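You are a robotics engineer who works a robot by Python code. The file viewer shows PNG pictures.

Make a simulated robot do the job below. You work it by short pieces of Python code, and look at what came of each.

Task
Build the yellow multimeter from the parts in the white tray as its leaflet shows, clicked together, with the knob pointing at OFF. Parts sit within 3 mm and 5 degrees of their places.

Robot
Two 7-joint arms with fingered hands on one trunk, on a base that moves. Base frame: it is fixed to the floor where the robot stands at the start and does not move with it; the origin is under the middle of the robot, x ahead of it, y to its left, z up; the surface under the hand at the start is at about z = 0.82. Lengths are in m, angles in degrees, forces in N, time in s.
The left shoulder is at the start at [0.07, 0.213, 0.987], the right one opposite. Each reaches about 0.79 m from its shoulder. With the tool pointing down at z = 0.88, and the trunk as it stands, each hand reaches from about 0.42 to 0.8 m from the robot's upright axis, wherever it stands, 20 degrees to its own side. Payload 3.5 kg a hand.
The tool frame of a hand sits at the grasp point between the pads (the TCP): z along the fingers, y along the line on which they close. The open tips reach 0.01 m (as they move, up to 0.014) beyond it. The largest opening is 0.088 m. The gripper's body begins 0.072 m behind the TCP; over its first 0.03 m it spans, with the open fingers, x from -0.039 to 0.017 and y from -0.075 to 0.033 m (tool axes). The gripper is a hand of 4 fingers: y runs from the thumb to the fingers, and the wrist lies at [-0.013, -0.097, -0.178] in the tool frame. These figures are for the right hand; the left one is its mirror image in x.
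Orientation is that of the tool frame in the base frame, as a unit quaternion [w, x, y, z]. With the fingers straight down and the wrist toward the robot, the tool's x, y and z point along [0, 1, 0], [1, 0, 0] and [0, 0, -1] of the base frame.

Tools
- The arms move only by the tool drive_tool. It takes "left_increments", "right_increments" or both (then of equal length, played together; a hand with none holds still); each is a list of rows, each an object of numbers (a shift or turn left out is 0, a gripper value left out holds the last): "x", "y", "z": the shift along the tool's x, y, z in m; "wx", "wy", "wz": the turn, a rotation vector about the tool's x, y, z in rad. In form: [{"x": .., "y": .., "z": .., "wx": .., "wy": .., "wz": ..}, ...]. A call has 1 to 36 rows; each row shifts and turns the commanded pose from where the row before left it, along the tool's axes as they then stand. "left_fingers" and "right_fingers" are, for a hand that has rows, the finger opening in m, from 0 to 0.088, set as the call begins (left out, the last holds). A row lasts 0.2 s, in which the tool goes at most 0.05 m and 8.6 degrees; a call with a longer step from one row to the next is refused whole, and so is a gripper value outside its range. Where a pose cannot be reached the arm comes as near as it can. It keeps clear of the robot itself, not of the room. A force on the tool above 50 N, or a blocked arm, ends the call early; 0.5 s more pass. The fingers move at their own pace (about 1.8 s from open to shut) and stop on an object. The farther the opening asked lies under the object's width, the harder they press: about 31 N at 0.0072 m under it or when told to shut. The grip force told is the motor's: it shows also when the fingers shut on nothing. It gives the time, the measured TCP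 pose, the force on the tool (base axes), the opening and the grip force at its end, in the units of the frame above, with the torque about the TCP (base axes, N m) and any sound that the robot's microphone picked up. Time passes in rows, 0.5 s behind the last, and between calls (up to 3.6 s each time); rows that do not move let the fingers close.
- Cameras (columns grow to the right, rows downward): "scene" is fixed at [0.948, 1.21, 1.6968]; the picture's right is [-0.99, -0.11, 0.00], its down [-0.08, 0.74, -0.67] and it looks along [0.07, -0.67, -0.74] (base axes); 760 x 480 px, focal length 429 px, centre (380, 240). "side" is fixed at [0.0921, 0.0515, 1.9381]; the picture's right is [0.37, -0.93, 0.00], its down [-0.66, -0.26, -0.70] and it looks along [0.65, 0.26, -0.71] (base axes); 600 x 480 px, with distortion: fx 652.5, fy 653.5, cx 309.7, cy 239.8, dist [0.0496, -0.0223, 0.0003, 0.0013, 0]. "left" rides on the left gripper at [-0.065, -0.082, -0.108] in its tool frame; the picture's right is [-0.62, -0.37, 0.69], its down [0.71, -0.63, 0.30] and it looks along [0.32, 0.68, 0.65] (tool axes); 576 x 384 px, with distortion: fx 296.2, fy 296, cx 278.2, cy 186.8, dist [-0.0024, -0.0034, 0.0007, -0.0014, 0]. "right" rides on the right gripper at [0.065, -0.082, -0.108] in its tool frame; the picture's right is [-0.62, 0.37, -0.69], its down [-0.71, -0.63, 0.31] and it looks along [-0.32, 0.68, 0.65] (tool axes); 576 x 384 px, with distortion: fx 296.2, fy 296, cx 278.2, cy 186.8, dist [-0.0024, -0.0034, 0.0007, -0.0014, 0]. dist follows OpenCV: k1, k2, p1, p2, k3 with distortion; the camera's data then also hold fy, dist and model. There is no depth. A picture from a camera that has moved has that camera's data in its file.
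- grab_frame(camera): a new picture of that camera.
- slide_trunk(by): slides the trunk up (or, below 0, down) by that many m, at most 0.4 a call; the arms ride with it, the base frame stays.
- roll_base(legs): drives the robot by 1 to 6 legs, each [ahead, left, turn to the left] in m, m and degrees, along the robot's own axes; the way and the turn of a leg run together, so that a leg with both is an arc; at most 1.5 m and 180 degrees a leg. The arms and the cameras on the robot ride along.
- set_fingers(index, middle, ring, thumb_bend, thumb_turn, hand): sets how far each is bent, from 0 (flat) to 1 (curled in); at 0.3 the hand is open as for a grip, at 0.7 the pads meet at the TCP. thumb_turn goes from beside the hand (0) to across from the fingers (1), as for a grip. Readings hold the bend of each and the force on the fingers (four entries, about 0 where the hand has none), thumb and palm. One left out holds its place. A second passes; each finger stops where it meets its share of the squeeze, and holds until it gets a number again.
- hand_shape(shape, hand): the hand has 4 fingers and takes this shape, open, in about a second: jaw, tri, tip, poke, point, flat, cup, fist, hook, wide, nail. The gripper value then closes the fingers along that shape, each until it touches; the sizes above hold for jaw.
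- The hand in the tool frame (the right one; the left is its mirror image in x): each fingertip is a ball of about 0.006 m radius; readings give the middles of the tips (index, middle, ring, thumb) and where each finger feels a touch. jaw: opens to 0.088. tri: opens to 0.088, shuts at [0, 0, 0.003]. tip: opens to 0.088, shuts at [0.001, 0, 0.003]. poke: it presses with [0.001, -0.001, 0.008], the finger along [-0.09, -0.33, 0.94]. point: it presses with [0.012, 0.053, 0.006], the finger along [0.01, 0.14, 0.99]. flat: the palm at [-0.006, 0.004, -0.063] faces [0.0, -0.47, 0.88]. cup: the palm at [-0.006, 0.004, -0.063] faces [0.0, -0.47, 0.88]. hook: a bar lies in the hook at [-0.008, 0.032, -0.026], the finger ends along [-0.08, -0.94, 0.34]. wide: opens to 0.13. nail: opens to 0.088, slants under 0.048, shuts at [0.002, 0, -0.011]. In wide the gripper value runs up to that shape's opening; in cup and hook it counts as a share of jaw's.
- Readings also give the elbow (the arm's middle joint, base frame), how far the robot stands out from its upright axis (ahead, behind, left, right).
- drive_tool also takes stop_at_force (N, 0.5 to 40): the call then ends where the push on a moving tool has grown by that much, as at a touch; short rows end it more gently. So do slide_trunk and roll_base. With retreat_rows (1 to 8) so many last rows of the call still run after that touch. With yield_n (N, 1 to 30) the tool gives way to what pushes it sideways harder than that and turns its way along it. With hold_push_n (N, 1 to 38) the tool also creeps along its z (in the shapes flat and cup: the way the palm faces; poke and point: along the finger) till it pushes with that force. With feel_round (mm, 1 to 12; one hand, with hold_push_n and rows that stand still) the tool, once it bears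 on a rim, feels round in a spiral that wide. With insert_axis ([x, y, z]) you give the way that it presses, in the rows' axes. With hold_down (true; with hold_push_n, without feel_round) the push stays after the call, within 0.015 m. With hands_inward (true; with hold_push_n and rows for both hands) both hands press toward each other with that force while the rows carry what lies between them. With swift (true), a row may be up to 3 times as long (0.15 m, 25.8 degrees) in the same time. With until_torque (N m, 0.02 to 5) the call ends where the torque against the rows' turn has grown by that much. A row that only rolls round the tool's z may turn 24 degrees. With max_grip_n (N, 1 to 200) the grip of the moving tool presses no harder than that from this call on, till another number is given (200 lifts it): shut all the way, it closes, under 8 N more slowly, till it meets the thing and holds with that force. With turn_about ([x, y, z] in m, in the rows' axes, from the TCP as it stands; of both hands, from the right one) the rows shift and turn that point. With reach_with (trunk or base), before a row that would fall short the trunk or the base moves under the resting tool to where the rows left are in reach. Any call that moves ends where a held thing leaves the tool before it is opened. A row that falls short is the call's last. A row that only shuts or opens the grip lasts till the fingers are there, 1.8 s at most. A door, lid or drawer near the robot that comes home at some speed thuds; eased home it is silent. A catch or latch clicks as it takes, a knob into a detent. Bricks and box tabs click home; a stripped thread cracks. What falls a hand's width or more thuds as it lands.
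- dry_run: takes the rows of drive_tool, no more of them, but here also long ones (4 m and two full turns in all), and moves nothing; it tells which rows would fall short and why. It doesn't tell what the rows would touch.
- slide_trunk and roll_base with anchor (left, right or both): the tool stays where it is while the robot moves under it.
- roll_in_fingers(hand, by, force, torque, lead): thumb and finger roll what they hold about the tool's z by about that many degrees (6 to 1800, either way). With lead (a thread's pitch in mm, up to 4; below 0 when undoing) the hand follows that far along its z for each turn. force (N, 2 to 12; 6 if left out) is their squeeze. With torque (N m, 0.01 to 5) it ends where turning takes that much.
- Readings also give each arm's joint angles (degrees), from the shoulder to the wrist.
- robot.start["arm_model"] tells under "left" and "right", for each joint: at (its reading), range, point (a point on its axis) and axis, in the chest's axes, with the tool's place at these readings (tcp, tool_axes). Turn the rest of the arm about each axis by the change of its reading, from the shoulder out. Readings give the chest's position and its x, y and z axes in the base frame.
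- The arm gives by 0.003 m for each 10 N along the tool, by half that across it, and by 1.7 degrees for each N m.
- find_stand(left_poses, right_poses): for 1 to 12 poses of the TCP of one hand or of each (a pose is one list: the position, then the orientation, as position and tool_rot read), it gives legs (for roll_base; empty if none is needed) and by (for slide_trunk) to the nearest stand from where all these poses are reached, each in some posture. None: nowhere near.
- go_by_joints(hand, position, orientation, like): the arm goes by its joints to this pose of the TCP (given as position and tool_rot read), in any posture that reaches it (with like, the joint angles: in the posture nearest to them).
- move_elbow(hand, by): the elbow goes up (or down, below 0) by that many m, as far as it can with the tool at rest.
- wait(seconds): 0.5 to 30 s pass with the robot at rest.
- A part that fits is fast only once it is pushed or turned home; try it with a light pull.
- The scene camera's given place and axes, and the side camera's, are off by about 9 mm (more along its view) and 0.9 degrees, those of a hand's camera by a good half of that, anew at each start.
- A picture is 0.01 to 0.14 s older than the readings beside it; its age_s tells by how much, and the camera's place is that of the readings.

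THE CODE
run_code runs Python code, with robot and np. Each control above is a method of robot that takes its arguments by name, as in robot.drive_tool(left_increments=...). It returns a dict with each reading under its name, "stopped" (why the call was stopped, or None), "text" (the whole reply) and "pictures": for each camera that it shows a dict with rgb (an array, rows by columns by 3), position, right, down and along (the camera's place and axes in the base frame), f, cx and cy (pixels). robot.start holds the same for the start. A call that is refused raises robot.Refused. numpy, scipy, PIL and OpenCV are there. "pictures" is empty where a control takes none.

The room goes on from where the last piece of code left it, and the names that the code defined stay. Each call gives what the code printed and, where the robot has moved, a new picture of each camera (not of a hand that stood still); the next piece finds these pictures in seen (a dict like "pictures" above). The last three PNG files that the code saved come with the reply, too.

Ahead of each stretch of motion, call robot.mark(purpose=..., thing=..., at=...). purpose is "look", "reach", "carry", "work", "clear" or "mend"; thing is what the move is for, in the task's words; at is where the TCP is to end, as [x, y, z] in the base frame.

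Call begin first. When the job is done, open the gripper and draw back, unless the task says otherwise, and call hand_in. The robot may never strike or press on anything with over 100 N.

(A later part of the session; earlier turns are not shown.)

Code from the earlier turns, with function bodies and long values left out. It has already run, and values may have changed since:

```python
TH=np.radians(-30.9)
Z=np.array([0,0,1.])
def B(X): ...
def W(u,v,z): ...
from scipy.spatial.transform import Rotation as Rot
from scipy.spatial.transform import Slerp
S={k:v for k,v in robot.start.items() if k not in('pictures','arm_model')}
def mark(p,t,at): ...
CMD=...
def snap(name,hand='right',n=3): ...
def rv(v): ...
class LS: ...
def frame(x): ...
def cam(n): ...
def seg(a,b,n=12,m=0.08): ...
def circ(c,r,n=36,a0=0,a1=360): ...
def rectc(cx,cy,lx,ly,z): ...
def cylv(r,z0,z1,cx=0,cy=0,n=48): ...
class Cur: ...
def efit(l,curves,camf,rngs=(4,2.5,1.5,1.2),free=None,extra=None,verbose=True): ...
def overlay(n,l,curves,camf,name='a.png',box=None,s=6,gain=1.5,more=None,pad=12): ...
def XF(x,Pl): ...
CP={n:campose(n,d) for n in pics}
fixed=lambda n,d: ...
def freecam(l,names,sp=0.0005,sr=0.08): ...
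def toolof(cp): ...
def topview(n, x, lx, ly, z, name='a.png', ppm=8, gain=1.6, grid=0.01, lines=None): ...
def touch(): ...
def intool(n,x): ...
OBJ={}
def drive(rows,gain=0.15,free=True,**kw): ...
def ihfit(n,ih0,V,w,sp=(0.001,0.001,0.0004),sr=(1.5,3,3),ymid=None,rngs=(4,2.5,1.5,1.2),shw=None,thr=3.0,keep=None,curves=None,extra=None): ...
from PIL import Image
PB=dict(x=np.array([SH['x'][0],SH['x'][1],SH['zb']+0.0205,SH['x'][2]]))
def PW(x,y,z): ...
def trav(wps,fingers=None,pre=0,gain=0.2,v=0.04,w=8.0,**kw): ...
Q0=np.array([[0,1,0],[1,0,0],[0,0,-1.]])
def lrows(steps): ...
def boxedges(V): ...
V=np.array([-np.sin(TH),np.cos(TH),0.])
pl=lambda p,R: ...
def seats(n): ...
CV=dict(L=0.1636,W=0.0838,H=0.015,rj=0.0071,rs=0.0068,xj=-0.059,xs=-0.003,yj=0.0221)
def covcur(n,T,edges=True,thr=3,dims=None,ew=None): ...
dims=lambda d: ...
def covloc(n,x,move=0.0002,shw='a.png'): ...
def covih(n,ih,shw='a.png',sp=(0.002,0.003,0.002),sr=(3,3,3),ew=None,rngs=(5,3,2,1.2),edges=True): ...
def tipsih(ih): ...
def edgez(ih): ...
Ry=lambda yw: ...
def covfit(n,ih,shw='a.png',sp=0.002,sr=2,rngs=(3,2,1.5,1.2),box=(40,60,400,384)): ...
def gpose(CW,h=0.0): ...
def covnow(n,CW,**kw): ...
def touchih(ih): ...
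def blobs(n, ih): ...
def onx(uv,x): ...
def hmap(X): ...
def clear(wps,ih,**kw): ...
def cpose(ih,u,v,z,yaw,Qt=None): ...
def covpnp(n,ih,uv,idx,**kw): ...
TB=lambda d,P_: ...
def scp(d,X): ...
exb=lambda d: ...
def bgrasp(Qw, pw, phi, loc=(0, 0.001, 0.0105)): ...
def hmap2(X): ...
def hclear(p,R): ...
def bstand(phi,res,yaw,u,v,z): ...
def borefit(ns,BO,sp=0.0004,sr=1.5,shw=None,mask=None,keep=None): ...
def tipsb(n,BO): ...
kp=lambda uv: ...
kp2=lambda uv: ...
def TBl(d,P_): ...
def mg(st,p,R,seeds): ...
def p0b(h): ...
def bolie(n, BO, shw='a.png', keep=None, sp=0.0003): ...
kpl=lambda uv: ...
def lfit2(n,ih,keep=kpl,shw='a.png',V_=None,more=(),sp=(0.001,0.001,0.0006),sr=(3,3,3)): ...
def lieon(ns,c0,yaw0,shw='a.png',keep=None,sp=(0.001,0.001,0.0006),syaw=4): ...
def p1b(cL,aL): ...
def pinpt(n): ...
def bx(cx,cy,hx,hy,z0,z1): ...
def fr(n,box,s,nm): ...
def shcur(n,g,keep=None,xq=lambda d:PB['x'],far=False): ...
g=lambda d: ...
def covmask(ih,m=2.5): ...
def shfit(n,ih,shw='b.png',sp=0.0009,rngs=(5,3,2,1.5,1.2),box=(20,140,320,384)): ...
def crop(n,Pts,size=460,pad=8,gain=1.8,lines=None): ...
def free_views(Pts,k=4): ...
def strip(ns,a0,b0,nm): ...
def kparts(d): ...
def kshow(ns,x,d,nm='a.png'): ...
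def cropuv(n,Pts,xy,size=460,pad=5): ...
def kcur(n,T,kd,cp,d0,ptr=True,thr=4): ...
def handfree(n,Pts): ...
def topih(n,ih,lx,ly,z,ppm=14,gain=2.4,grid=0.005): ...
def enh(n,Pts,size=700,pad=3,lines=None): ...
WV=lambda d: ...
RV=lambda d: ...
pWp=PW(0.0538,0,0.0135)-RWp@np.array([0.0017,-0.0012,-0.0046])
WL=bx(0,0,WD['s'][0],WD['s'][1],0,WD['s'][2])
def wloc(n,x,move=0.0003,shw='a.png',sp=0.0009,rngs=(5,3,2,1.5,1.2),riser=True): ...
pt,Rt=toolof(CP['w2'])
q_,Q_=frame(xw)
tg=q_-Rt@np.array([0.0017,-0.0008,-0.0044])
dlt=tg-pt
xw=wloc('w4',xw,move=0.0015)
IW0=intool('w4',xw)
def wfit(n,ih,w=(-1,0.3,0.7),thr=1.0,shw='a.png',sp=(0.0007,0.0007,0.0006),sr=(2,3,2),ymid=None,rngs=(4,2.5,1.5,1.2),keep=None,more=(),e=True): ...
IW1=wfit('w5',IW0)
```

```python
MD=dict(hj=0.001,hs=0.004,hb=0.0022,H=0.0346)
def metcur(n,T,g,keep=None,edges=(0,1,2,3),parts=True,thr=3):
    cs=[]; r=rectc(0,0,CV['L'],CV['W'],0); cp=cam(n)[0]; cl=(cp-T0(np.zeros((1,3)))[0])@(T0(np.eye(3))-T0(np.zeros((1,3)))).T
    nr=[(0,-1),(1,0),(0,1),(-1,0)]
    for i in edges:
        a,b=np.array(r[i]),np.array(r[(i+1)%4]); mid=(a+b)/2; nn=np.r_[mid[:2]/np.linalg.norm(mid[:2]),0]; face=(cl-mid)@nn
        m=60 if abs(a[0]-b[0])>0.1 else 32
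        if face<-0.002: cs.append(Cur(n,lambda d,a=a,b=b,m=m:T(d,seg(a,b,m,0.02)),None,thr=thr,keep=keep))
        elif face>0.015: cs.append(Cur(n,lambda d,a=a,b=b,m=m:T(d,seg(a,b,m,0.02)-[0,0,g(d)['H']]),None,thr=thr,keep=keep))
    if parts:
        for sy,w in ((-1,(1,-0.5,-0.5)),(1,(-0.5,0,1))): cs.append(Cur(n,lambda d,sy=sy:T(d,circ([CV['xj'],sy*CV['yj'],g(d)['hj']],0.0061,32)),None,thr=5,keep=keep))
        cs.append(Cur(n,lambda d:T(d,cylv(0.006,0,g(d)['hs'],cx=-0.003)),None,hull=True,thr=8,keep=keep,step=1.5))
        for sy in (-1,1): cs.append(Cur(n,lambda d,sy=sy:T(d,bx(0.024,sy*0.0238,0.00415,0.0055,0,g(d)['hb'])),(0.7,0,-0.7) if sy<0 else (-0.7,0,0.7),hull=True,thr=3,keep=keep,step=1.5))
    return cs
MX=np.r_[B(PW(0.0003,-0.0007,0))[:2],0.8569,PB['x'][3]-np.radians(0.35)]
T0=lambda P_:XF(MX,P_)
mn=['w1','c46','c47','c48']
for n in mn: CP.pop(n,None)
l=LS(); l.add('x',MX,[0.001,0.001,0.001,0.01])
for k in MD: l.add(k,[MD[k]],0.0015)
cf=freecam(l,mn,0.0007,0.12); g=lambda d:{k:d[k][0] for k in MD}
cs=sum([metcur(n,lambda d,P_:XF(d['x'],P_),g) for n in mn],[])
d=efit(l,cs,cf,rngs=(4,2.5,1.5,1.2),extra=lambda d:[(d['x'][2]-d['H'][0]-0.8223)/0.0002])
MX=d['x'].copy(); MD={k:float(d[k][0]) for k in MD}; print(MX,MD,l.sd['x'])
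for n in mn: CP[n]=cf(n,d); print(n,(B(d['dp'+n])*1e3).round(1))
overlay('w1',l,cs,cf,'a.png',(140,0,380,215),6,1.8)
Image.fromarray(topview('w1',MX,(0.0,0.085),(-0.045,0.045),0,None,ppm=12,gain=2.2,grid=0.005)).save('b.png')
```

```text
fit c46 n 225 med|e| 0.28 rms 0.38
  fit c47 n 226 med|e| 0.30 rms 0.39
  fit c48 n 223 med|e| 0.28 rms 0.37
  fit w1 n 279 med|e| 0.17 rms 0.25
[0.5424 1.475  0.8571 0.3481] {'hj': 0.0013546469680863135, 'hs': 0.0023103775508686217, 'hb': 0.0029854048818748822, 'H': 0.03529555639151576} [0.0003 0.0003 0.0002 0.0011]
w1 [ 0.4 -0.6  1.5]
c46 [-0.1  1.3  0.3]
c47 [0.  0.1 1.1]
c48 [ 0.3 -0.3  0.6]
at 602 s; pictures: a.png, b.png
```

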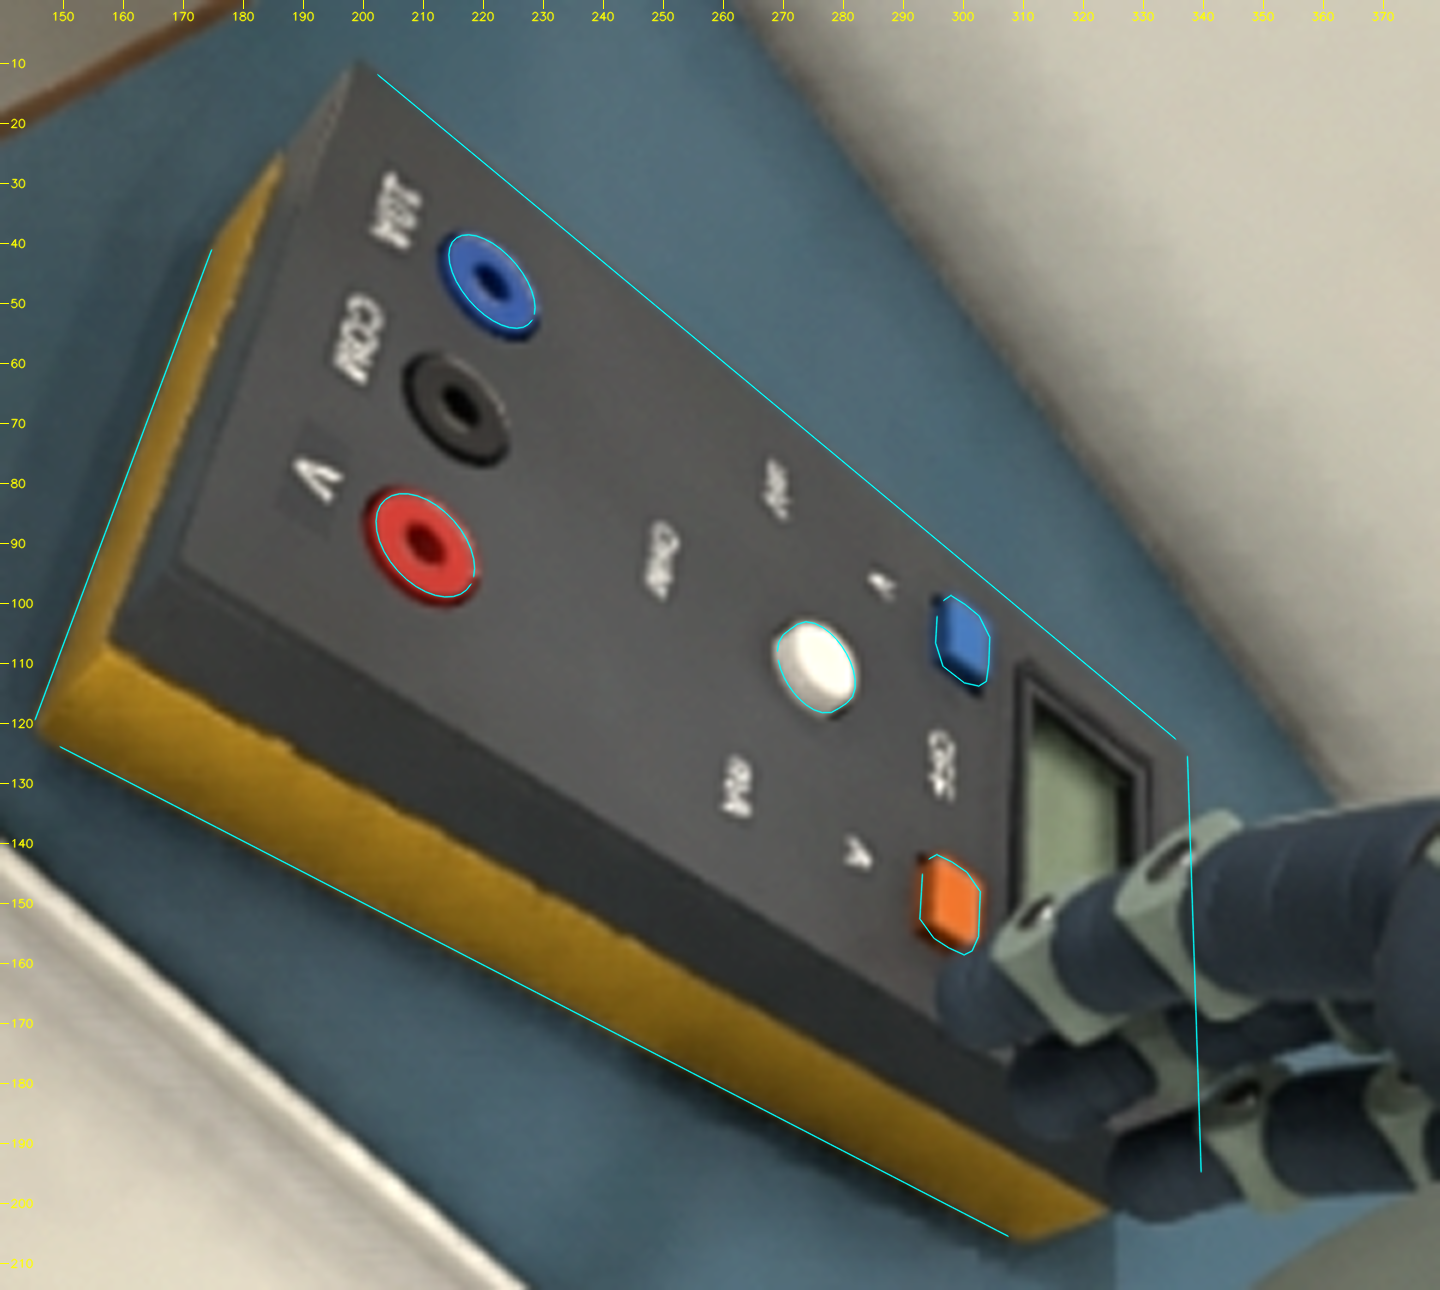

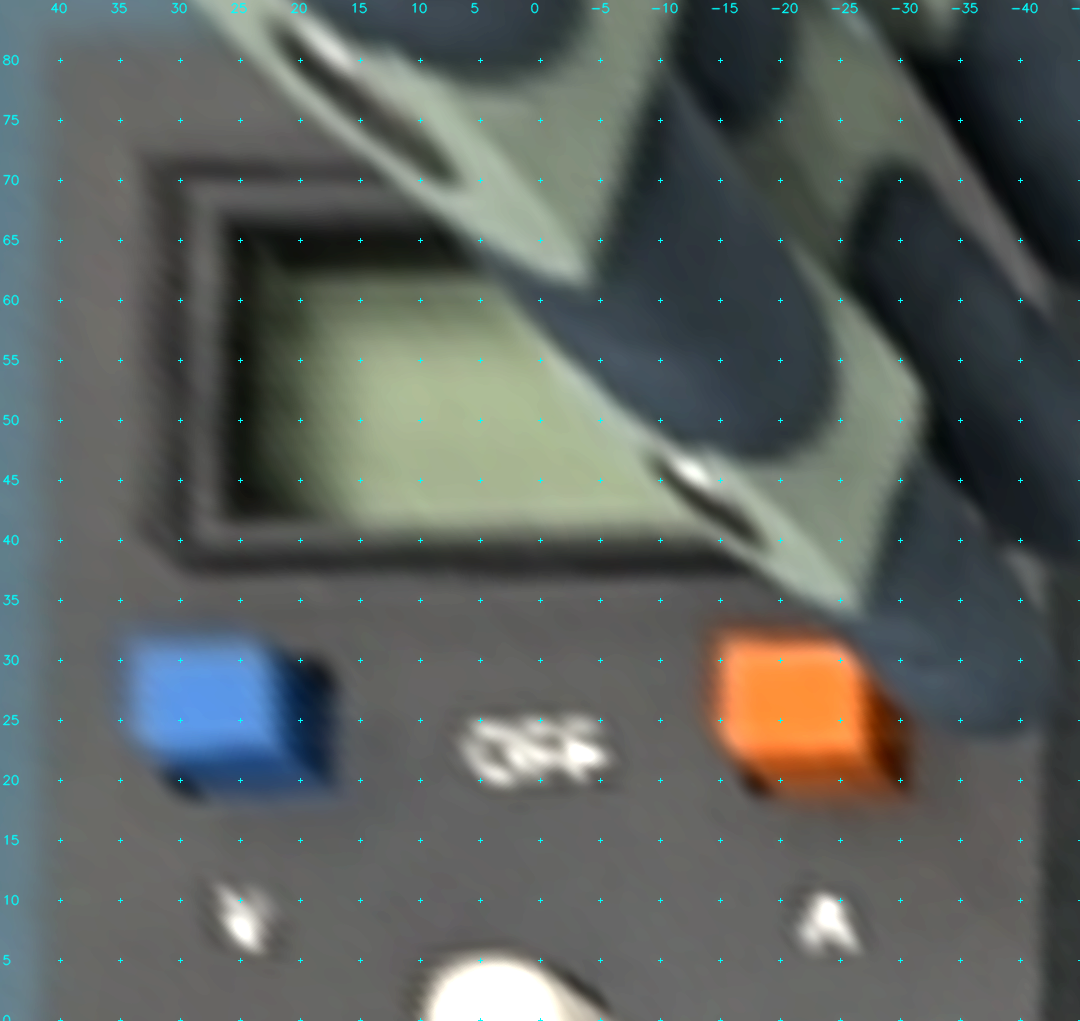

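```python
def MW(x,y,z): return XF(MX,[[x,y,z]])[0]
def mtool(ih,x,y,z,yaw=0):
    Q=rv([0,0,TH+MX[3]+np.radians(yaw)]); R=Q@ih[1].T; return MW(x,y,z)-R@ih[0],R
def mwhere(ih,n):
    p,R=toolof(cam(n)); q,Q=frame(MX); t=Q.T@(p+R@ih[0]-q); e=Rot.from_matrix(Q.T@R@ih[1]).as_euler('xyz',degrees=True)
    print('   part on meter mm',(t*1e3).round(2),'rpy',e.round(2)); return t,e
def mloc(n,move=0.0002,keep=None,shw='b.png',sp=0.0008,rngs=(5,3,2,1.5,1.2),box=None,**kw):
    global MX
    CP.pop(n,None); l=LS(); l.add('x',MX,[move,move,1e-5,move/0.07]); cf=freecam(l,[n],sp,0.12)
    cs=metcur(n,lambda d,P_:XF(d['x'],P_),lambda d:MD,keep=keep,**kw); d=efit(l,cs,cf,rngs=rngs); CP[n]=cf(n,d)
    print('   meter moved',((d['x']-MX)*[1e3,1e3,1e3,57.3]).round(2),'cam',(B(d['dp'+n])*1e3).round(2),'sd',(l.sd['dp'+n]*1e3).round(2),[int(c.ok.sum()) for c in cs]); MX=d['x'].copy()
    if shw: overlay(n,l,cs,cf,shw,box,None,1.8)
def mcorr(ih,n,x,y,z,yaw=0,g=0.8,gz=0.8):
    p,R=toolof(CP[n]); pt,Rt=mtool(ih,x,y,z,yaw); e=p-CMD['p']; print('   seen-cmd',(B(e)*1e3).round(1)); return pt-e*[g,g,gz],Rt@R.T@CMD['R']
ph,Rh=mtool(IW1,0.0538,0,0.009); p0=CMD['p'].copy(); R0=CMD['R'].copy(); sl=Slerp([0,1],Rot.from_matrix([R0,Rh])); sr=lambda t:sl([t]).as_matrix()[0]
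mark('carry','window',mtool(IW1,0.0538,0,0.001)[0])
wps=[(W(0.51,1.14,0.862),sr(0.15),0.022),(W(0.56,1.27,0.874),sr(0.5),0.036),(ph+Z*0.014-V*0.03,Rh,0.036),(ph+Z*0.008,Rh,0.015),(ph,Rh,0.005)]
r=trav(wps,gain=0.25); print(S['right_joint angles'],S['right_finger forces'],touch())
snap('w6',n=6); mloc('w6')
IW2=wfit('w6',IW1,w=(0.33,0.33,0.33),thr=2,e=False); mwhere(IW2,'w6')
```

```text
t 607.2 stop None | right B [0.5941 1.4923 0.8626] yaw 20.7 F [1.0, 0.4, -0.3] w 0.0242 gf 4.8
    right joints allow a turn about the tool's z of: [30.0, -150.0]
   cmd [0.5948 1.4923 0.862 ] meas-cmd mm [-0.7 -0.   0.6] deg [-0.14 -0.5  -0.31] chest z 1.2539
[70.1, 16.3, 82.6, 90.7, 49.4, 52.8, -28.4] [4.8, 0.1, 0.0, 0.0, 5.4, 0.0] ['right_touch: [[-0.002, 0.0132, -0.0059], -, -, [-0.0015, -0.0156, -0.0044]]']
  fit w6 n 148 med|e| 0.28 rms 0.46
   meter moved [ 0.03  0.01 -0.   -0.27] cam [-0.37  0.05  0.12] sd [0.2  0.22 0.08] [11, 19, 0, 0, 0, 69, 9, 40]
  fit w6 n 82 med|e| 0.07 rms 0.12
   in hand [ 2.75 -1.68 -3.46] [ 0.61 -7.18 -0.42] sd [0.16 0.36 0.48] [0.42 0.37 0.25]
   euler [-16.9   1.6  -0.9]
   part on meter mm [52.96  0.91  9.32] rpy [-7.34  0.26  0.52]
at 607 s; pictures: scene, right, side, b.png, a.png
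```

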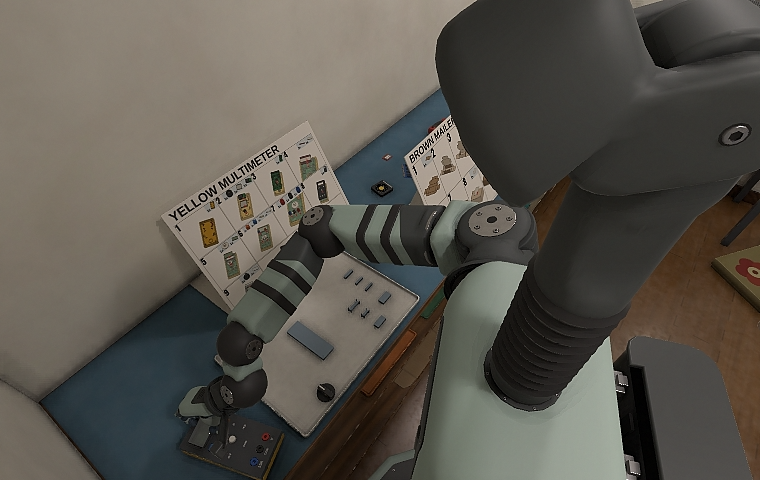

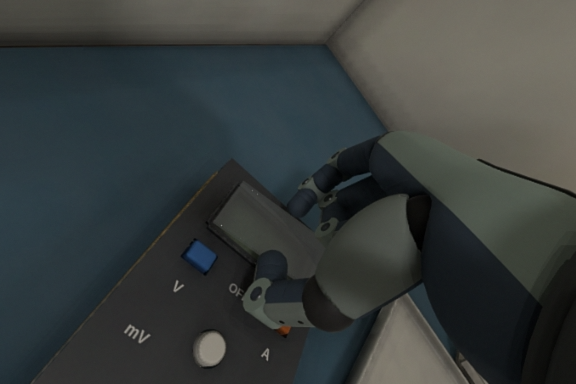

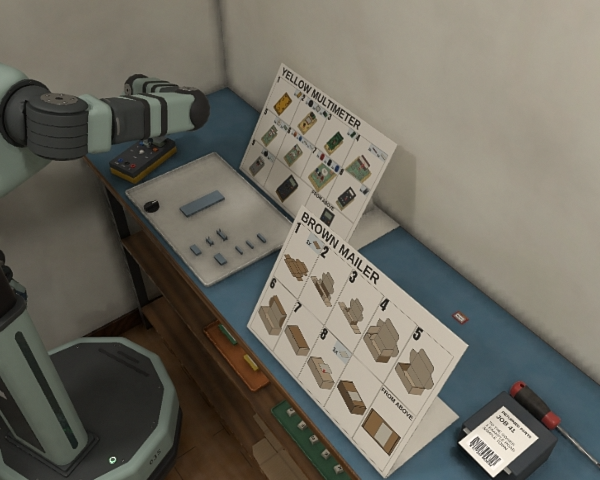

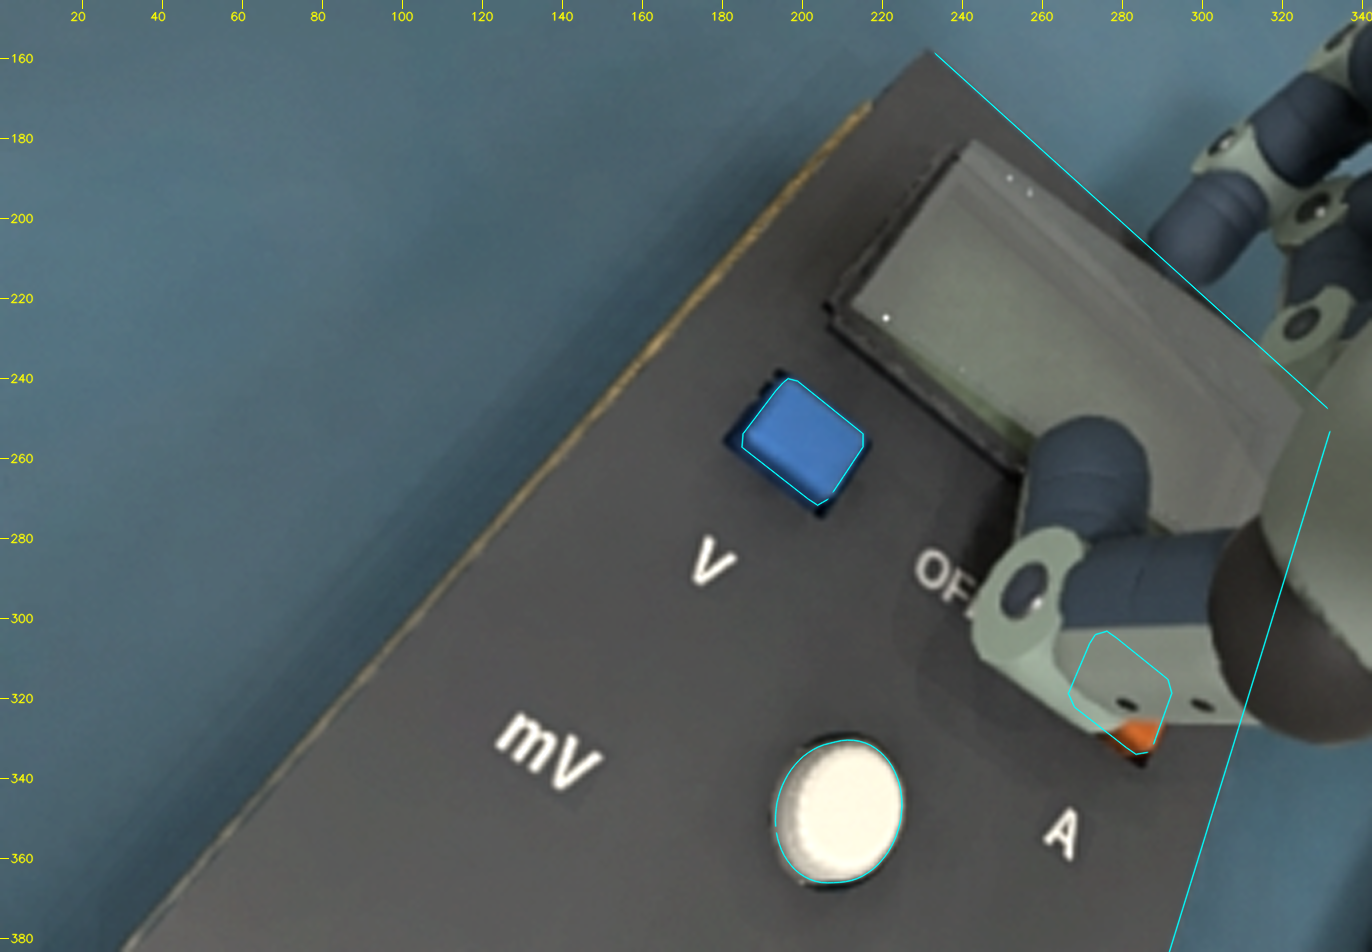

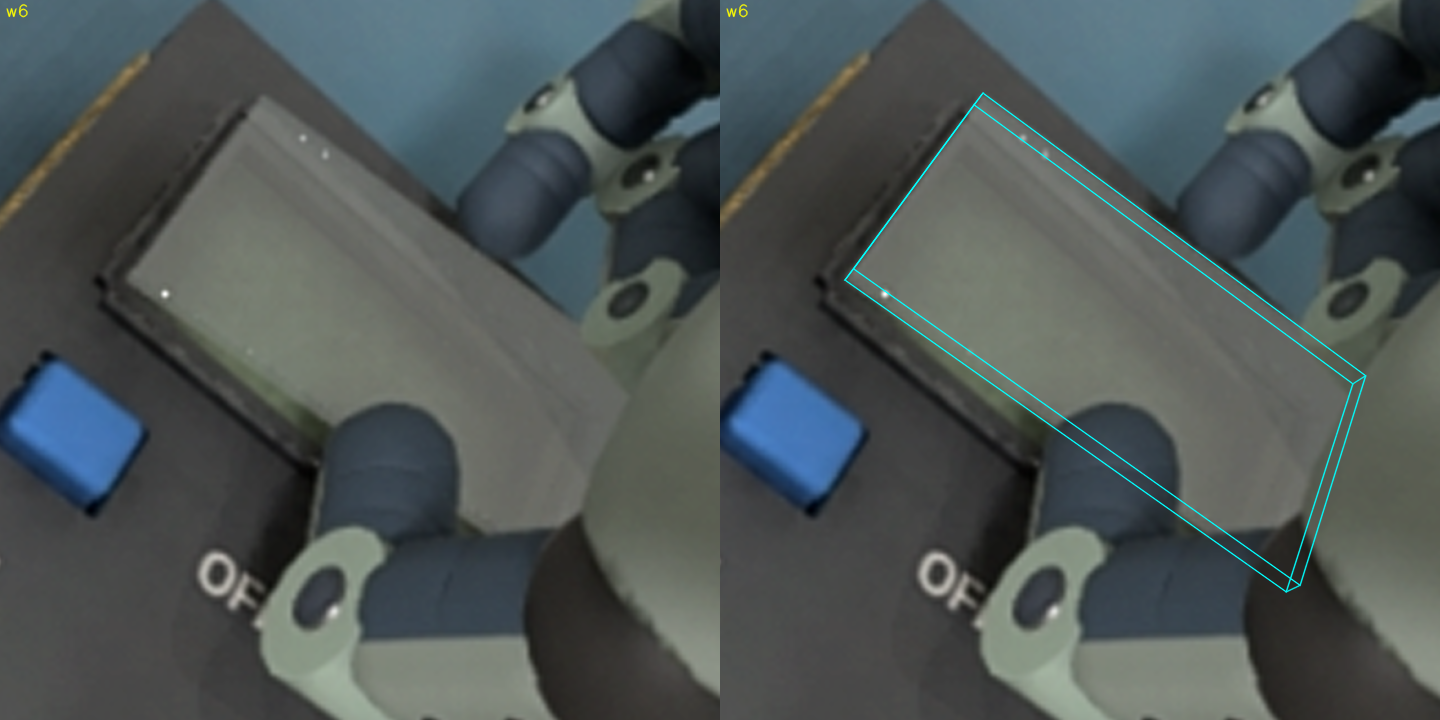

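```python
def rr(cx,cy,hx,hy): return np.array([[cx-hx,cy-hy],[cx+hx,cy-hy],[cx+hx,cy+hy],[cx-hx,cy+hy],[cx-hx,cy-hy]])
a=topview('w6',MX,(0.015,0.085),(-0.012,0.045),0,None,ppm=12,gain=2.6,grid=0.005)
b=topview('w6',MX,(0.015,0.085),(-0.012,0.045),0.002,None,ppm=12,gain=2.6,grid=0.005,lines=[rr(0.0538,0,0.0155,0.0293),rr(0.0538,0,0.0175,0.0313)])
Image.fromarray(np.hstack([a,b])).save('a.png')
print(frame(MX)[1].T@(cam('w6')[0]-frame(MX)[0])*1e3)
```

```text
[-35.9302  44.8777 121.5298]
at 607 s; pictures: a.png
```

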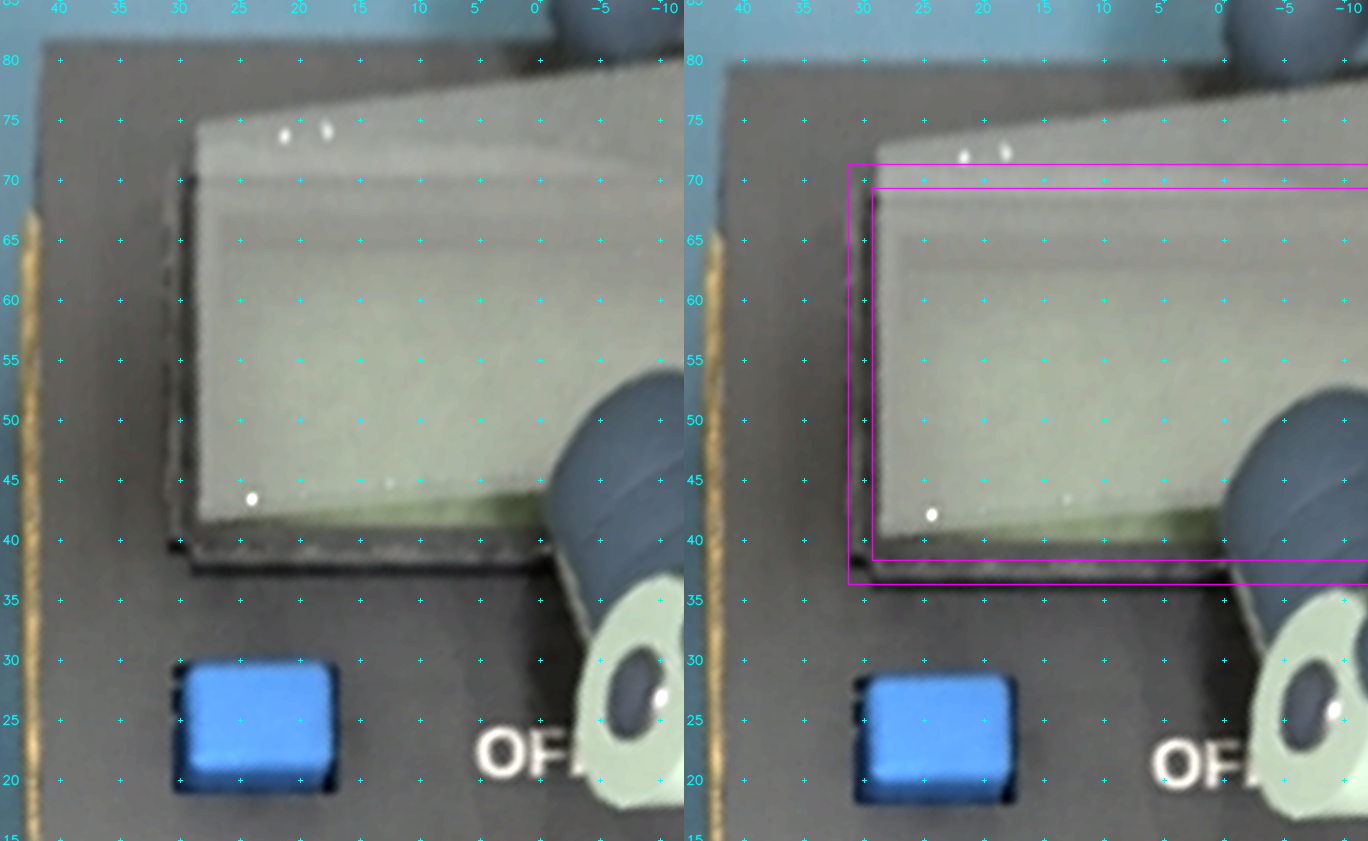

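```python
pc,Rc=mcorr(IW2,'w6',0.0541,0,0.0042,0,g=0.7,gz=0.8)
r=trav([(pc,Rc,0.002)],w=2.5,stop_at_force=2.0,free=False); print(S['right_finger forces'],touch())
snap('w7',n=6); mloc('w7',shw=None)
REC=lambda:[XF(MX,np.c_[rr(0.0541,0,0.0152,0.0292),np.full(5,0.0)])]
IW3=wfit('w7',IW2,w=(0.33,0.33,0.33),thr=2,e=False,more=REC()); mwhere(IW3,'w7')
```

```text
seen-cmd [-0.2 -0.   0.5]
t 608.7 stop None | right B [0.5958 1.4924 0.8566] yaw 20.5 F [-0.7, -0.7, -0.5] w 0.0242 gf 4.5
    right joints allow a turn about the tool's z of: [40.0, -150.0]
   cmd [0.5958 1.4923 0.8569] meas-cmd mm [-0.   0.1 -0.3] deg [0.09 0.13 0.17] chest z 1.2539
[4.7, 0.0, 0.1, 0.0, 5.7, 0.0] ['right_touch: [[-0.0017, 0.0138, -0.0059], -, -, [-0.0005, -0.0159, -0.0053]]']
  fit w7 n 168 med|e| 0.17 rms 0.38
   meter moved [ 0.02  0.02 -0.   -0.07] cam [-0.13 -0.11  0.73] sd [0.2  0.21 0.07] [7, 18, 33, 0, 0, 0, 74, 8, 28]
  fit w7 n 84 med|e| 0.07 rms 0.11
   in hand [ 2.7  -1.73 -3.48] [-0.56 -1.42 -0.1 ] sd [0.16 0.36 0.48] [0.43 0.36 0.24]
   euler [-18.3   1.   -0.8]
   part on meter mm [54.17 -0.08  3.96] rpy [-1.24 -0.06  0.11]
at 609 s; pictures: scene, right, side, a.png
```

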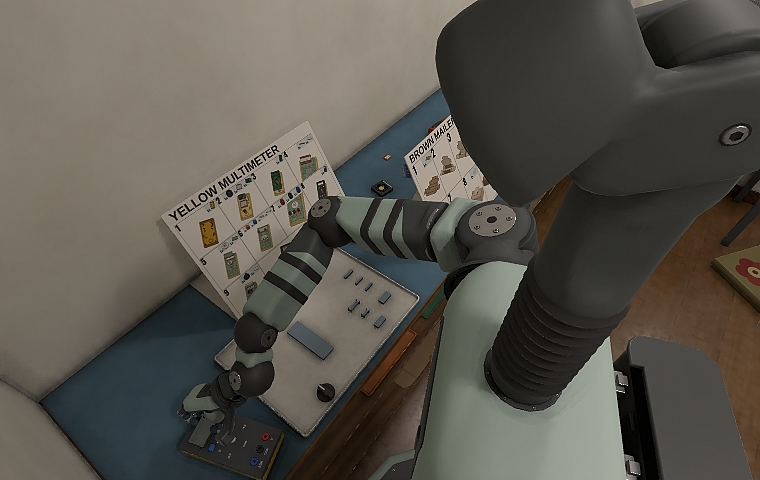

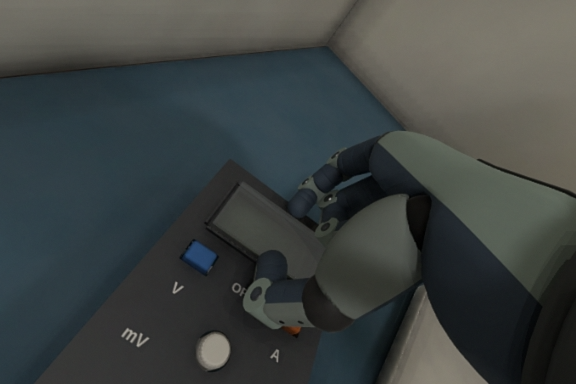

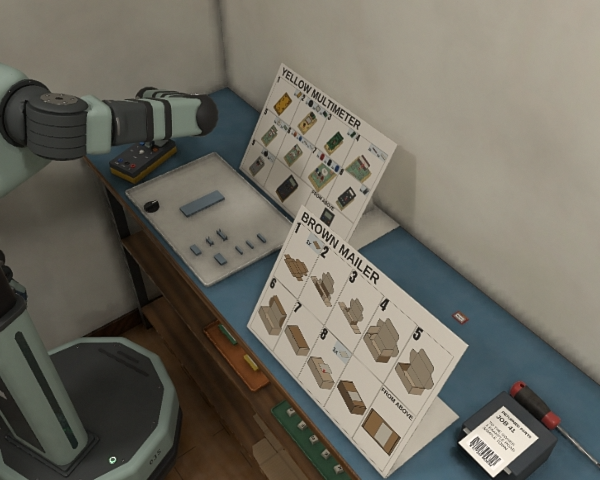

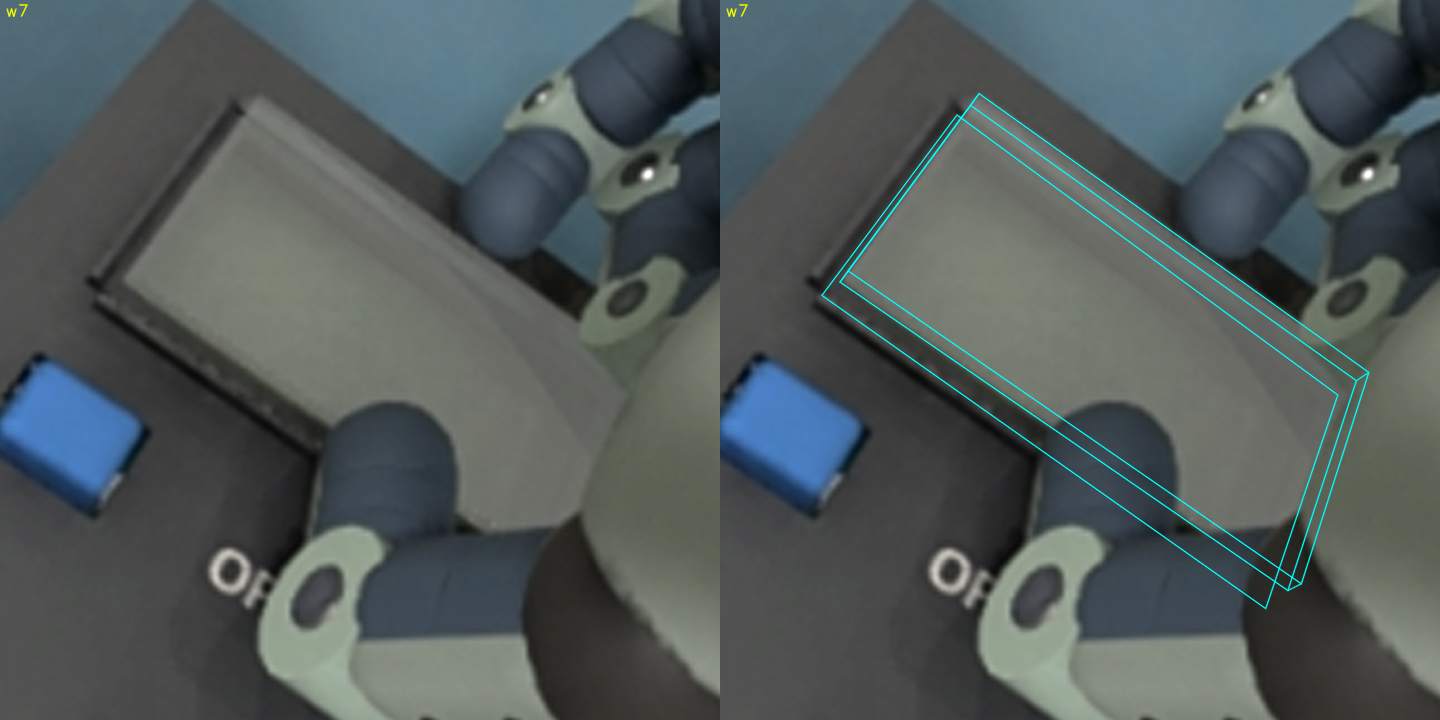

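```python
mark('work','window',mtool(IW3,0.0541,0,0.0005)[0])
pc,Rc=mcorr(IW3,'w7',0.0541,0,0.003,0,g=1.0,gz=1.0)
r=trav([(pc,Rc,0.001),(pc-Z*0.0038,Rc,0.0008)],w=1.2,stop_at_force=2.5,free=False); print(S['right_finger forces'],touch())
snap('w8',n=6); mloc('w8',shw=None)
IW4=wfit('w8',IW3,w=(0.33,0.33,0.33),thr=2,e=False,more=REC()); mwhere(IW4,'w8')
```

```text
seen-cmd [-0.  -0.   0.1]
t 610.3 stop stopped in row 5 (right hand): the force on the tool changed by as much as was asked; the commanded pose now lies on the row's line, as far along as the tool got | right B [0.5967 1.4931 0.856 ] yaw 20.5 F [0.6, 0.1, 0.0] w 0.0242 gf 4.5
    right joints allow a turn about the tool's z of: [80.0, -160.0] | stopped in row 5 (right hand): the force on the tool changed by as much as was asked; the commanded pose now lies on the row's line, as far along as the tool got
   cmd [0.5956 1.4924 0.856 ] meas-cmd mm [1.1 0.7 0. ] deg [-0.03 -0.21  0.24] chest z 1.2539
[4.7, 0.1, 0.2, 0.0, 5.9, 0.1] ['right_touch: [[-0.0015, 0.0136, -0.0064], -, -, [-0.0007, -0.0165, -0.0052]]']
  fit w8 n 166 med|e| 0.18 rms 0.37
   meter moved [ 0.05  0.05 -0.   -0.12] cam [-0.6  -0.54  0.63] sd [0.2  0.21 0.07] [7, 17, 33, 0, 0, 0, 74, 7, 28]
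  fit w8 n 83 med|e| 0.07 rms 0.12
   in hand [ 2.77 -1.73 -3.45] [-0.14 -0.37  0.31] sd [0.16 0.36 0.48] [0.44 0.37 0.25]
   euler [-18.7   0.8  -1.1]
   part on meter mm [54.57  0.5   3.62] rpy [-0.5  -0.24 -0.16]
at 610 s; pictures: scene, side, a.png
```

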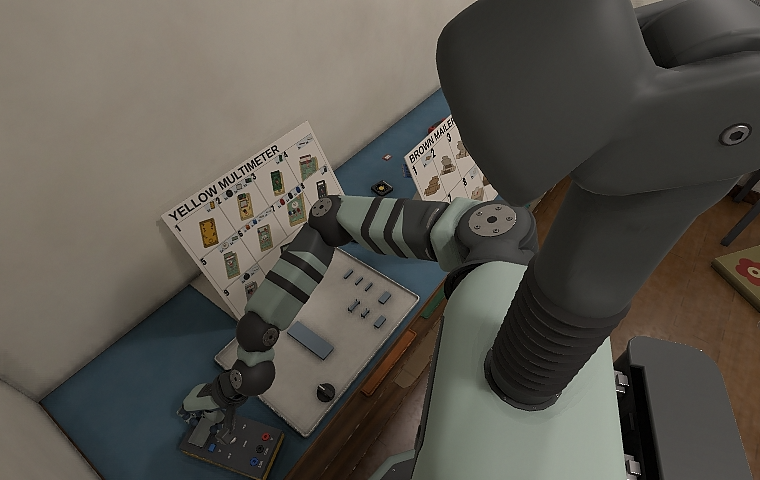

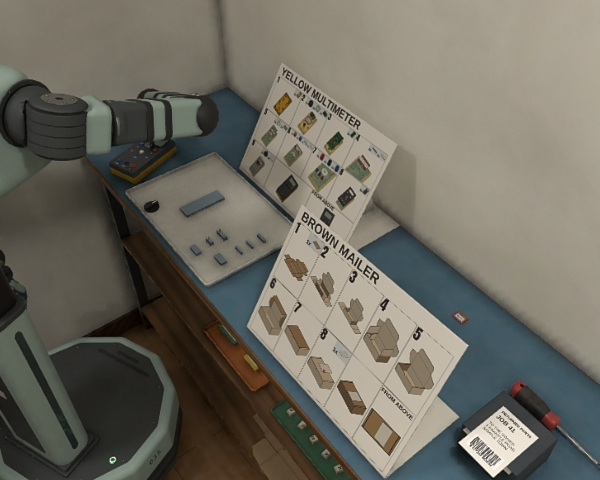

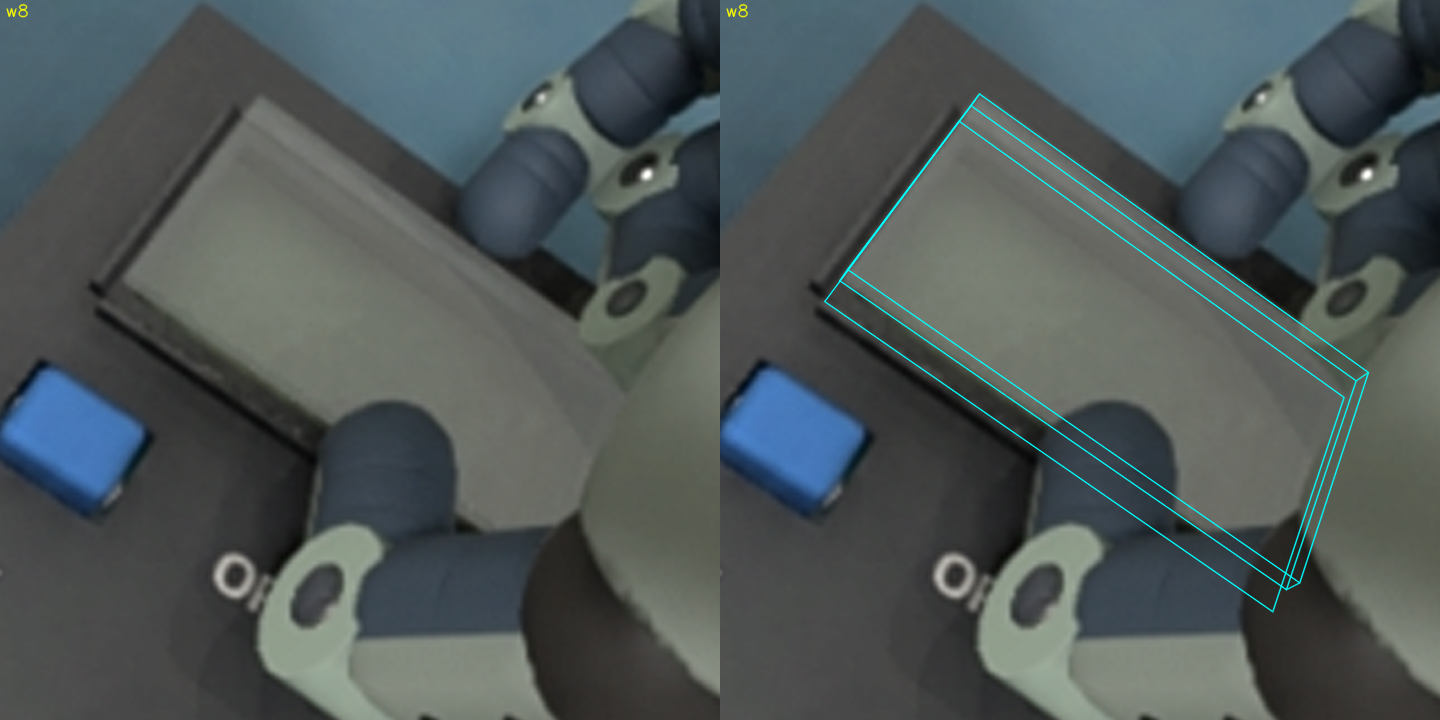

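```python
r=drive(lrows([(-0.25,-0.3,0),(-0.2,-0.25,-0.3),(0,0,-0.5),(0,0,-0.5),(0,0,-0.4)]),free=False); print(S['right_finger forces'],touch())
snap('w9',n=6); mloc('w9',shw=None)
IW5=wfit('w9',IW4,w=(0.33,0.33,0.33),thr=2,e=False,more=REC()); mwhere(IW5,'w9')
```

```text
t 611.5 stop None | right B [0.595  1.4924 0.8546] yaw 20.4 F [-0.7, 1.4, 3.8] w 0.0242 gf 4.5
    right joints allow a turn about the tool's z of: [80.0, -150.0]
   cmd [0.5954 1.4917 0.8543] meas-cmd mm [-0.4  0.7  0.3] deg [-0.02 -0.19  0.16] chest z 1.2529
[4.9, 0.1, 0.0, 0.0, 9.3, 0.0] ['right_touch: [[-0.0017, 0.0146, -0.0053], -, -, [-0.0006, -0.0164, -0.005]]']
  fit w9 n 162 med|e| 0.22 rms 0.36
   meter moved [ 0.    0.03 -0.   -0.06] cam [ 0.13 -0.28  0.82] sd [0.2  0.21 0.07] [6, 18, 30, 0, 0, 0, 73, 7, 28]
  fit w9 n 88 med|e| 0.06 rms 0.11
   in hand [ 2.97 -1.43 -3.48] [0.96 0.02 0.73] sd [0.16 0.36 0.48] [0.41 0.35 0.25]
   euler [-18.7   1.8  -1.9]
   part on meter mm [54.28  0.13  3.08] rpy [-0.45  0.94 -0.56]
at 612 s; pictures: scene, side, a.png
```

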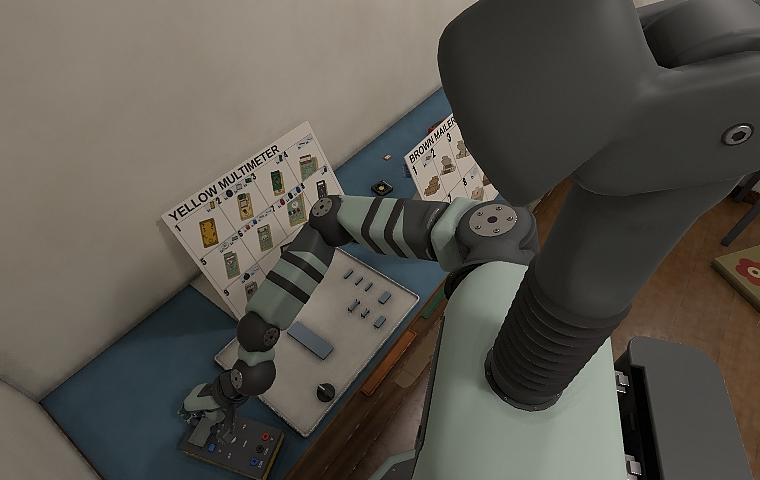

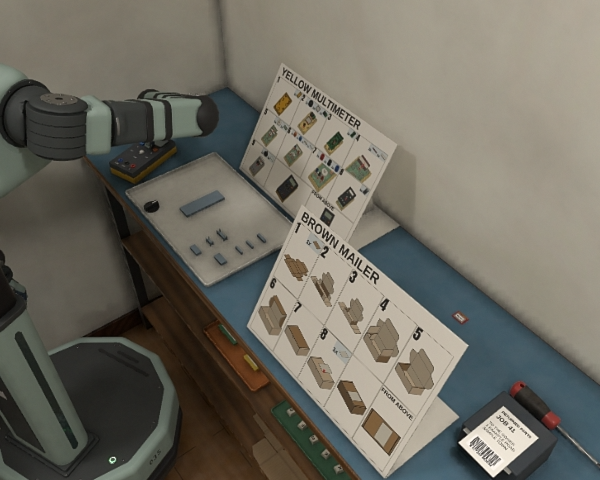

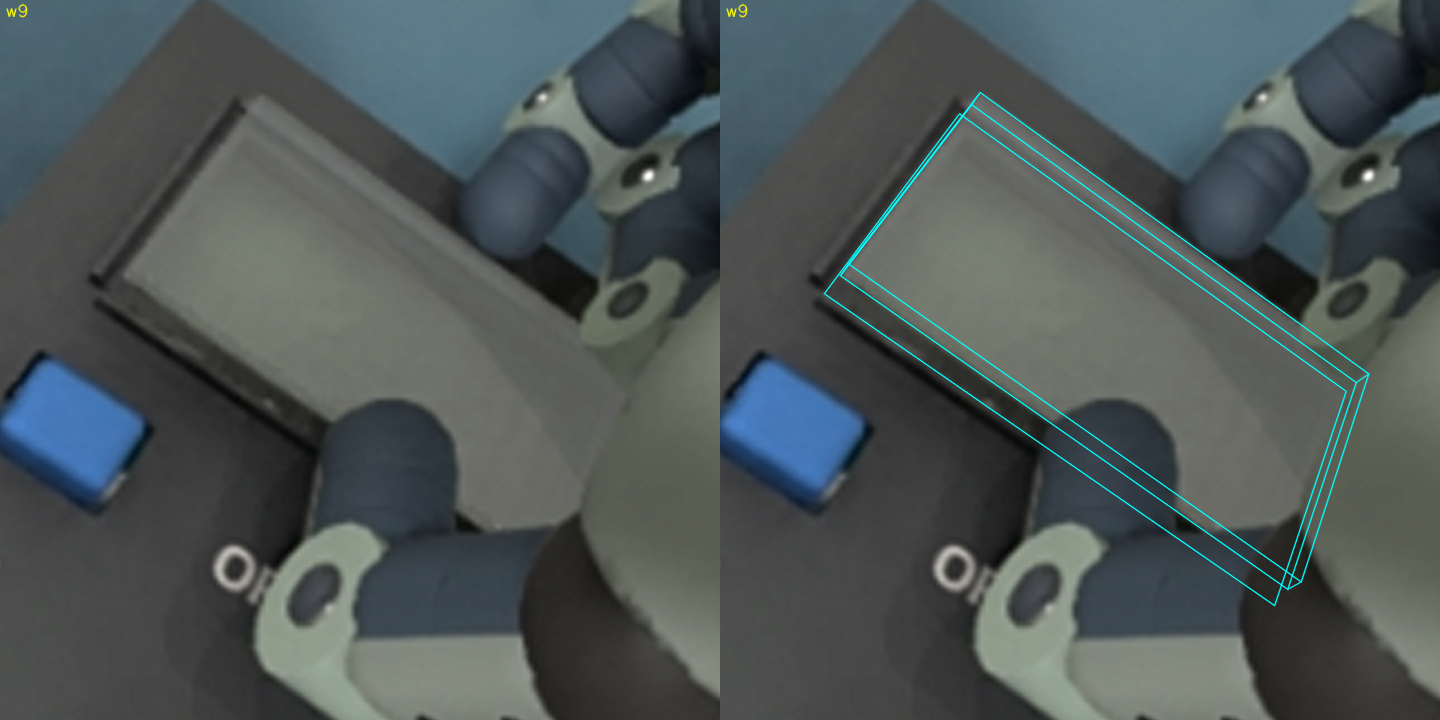

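```python
r=drive(lrows([(0,0,0.6),(0,0,0.2),(0,0,0.0),(0,0,1.5),(0,0,3.0)]),right_fingers=0.038,free=False); print(S['right_finger forces'],touch())
snap('w10',n=6); mloc('w10',shw=None)
def wlie(n,x0=(0.0541,0,0.0),e0=(0,0,0),sp=(0.001,0.001,0.0003),sr=(1.5,1.5,2),shw='a.png',thr=1.5,rngs=(3,2,1.5,1.2)):
    l=LS(); l.add('c',x0,sp); l.add('r',np.radians(e0),np.radians(sr)); T=lambda d,P_:XF(MX,np.asarray(P_)@rv(d['r']).T+d['c'])
    cs=[Cur(n,lambda d:T(d,WL),(0.33,0.33,0.33),hull=True,thr=thr,step=2)]; d=efit(l,cs,fixed,rngs=rngs)
    print('   window at',(d['c']*1e3).round(2),np.degrees(d['r']).round(2),'sd',(l.sd['c']*1e3).round(2),np.degrees(l.sd['r']).round(2))
    P_=XF(MX,bx(0.054,0,0.022,0.034,0,0.003)); Image.fromarray(np.hstack([crop(n,P_,size=720,pad=3,gain=2.2),crop(n,P_,size=720,pad=3,gain=2.2,lines=boxedges(T(d,WL)))])).save(shw); return d
d=wlie('w10')
Image.fromarray(topview('w10',MX,(0.025,0.085),(-0.042,0.042),0.002,None,ppm=14,gain=2.6,grid=0.005)).save('b.png')
```

```text
t 613.8 stop None | right B [0.5946 1.4913 0.859 ] yaw 20.5 F [-1.4, -0.2, 0.8] w 0.0394 gf 0.0
    right joints allow a turn about the tool's z of: [40.0, -160.0]
   cmd [0.5954 1.4917 0.8596] meas-cmd mm [-0.8 -0.4 -0.6] deg [-0.07 -0.31  0.23] chest z 1.253
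[0.0, 0.0, 0.0, 0.0, 0.1, 0.0] []
  fit w10 n 161 med|e| 0.17 rms 0.31
   meter moved [ 0.05  0.02 -0.   -0.02] cam [-0.6  -0.09  0.77] sd [0.2  0.21 0.07] [6, 24, 31, 0, 0, 0, 73, 0, 27]
  fit w10 n 97 med|e| 0.06 rms 0.14
   window at [55.76  0.52  0.18] [-0.09 -2.02  2.53] sd [0.21 0.04 0.29] [0.4  0.31 0.26]
at 614 s; pictures: scene, right, side, a.png, b.png
```

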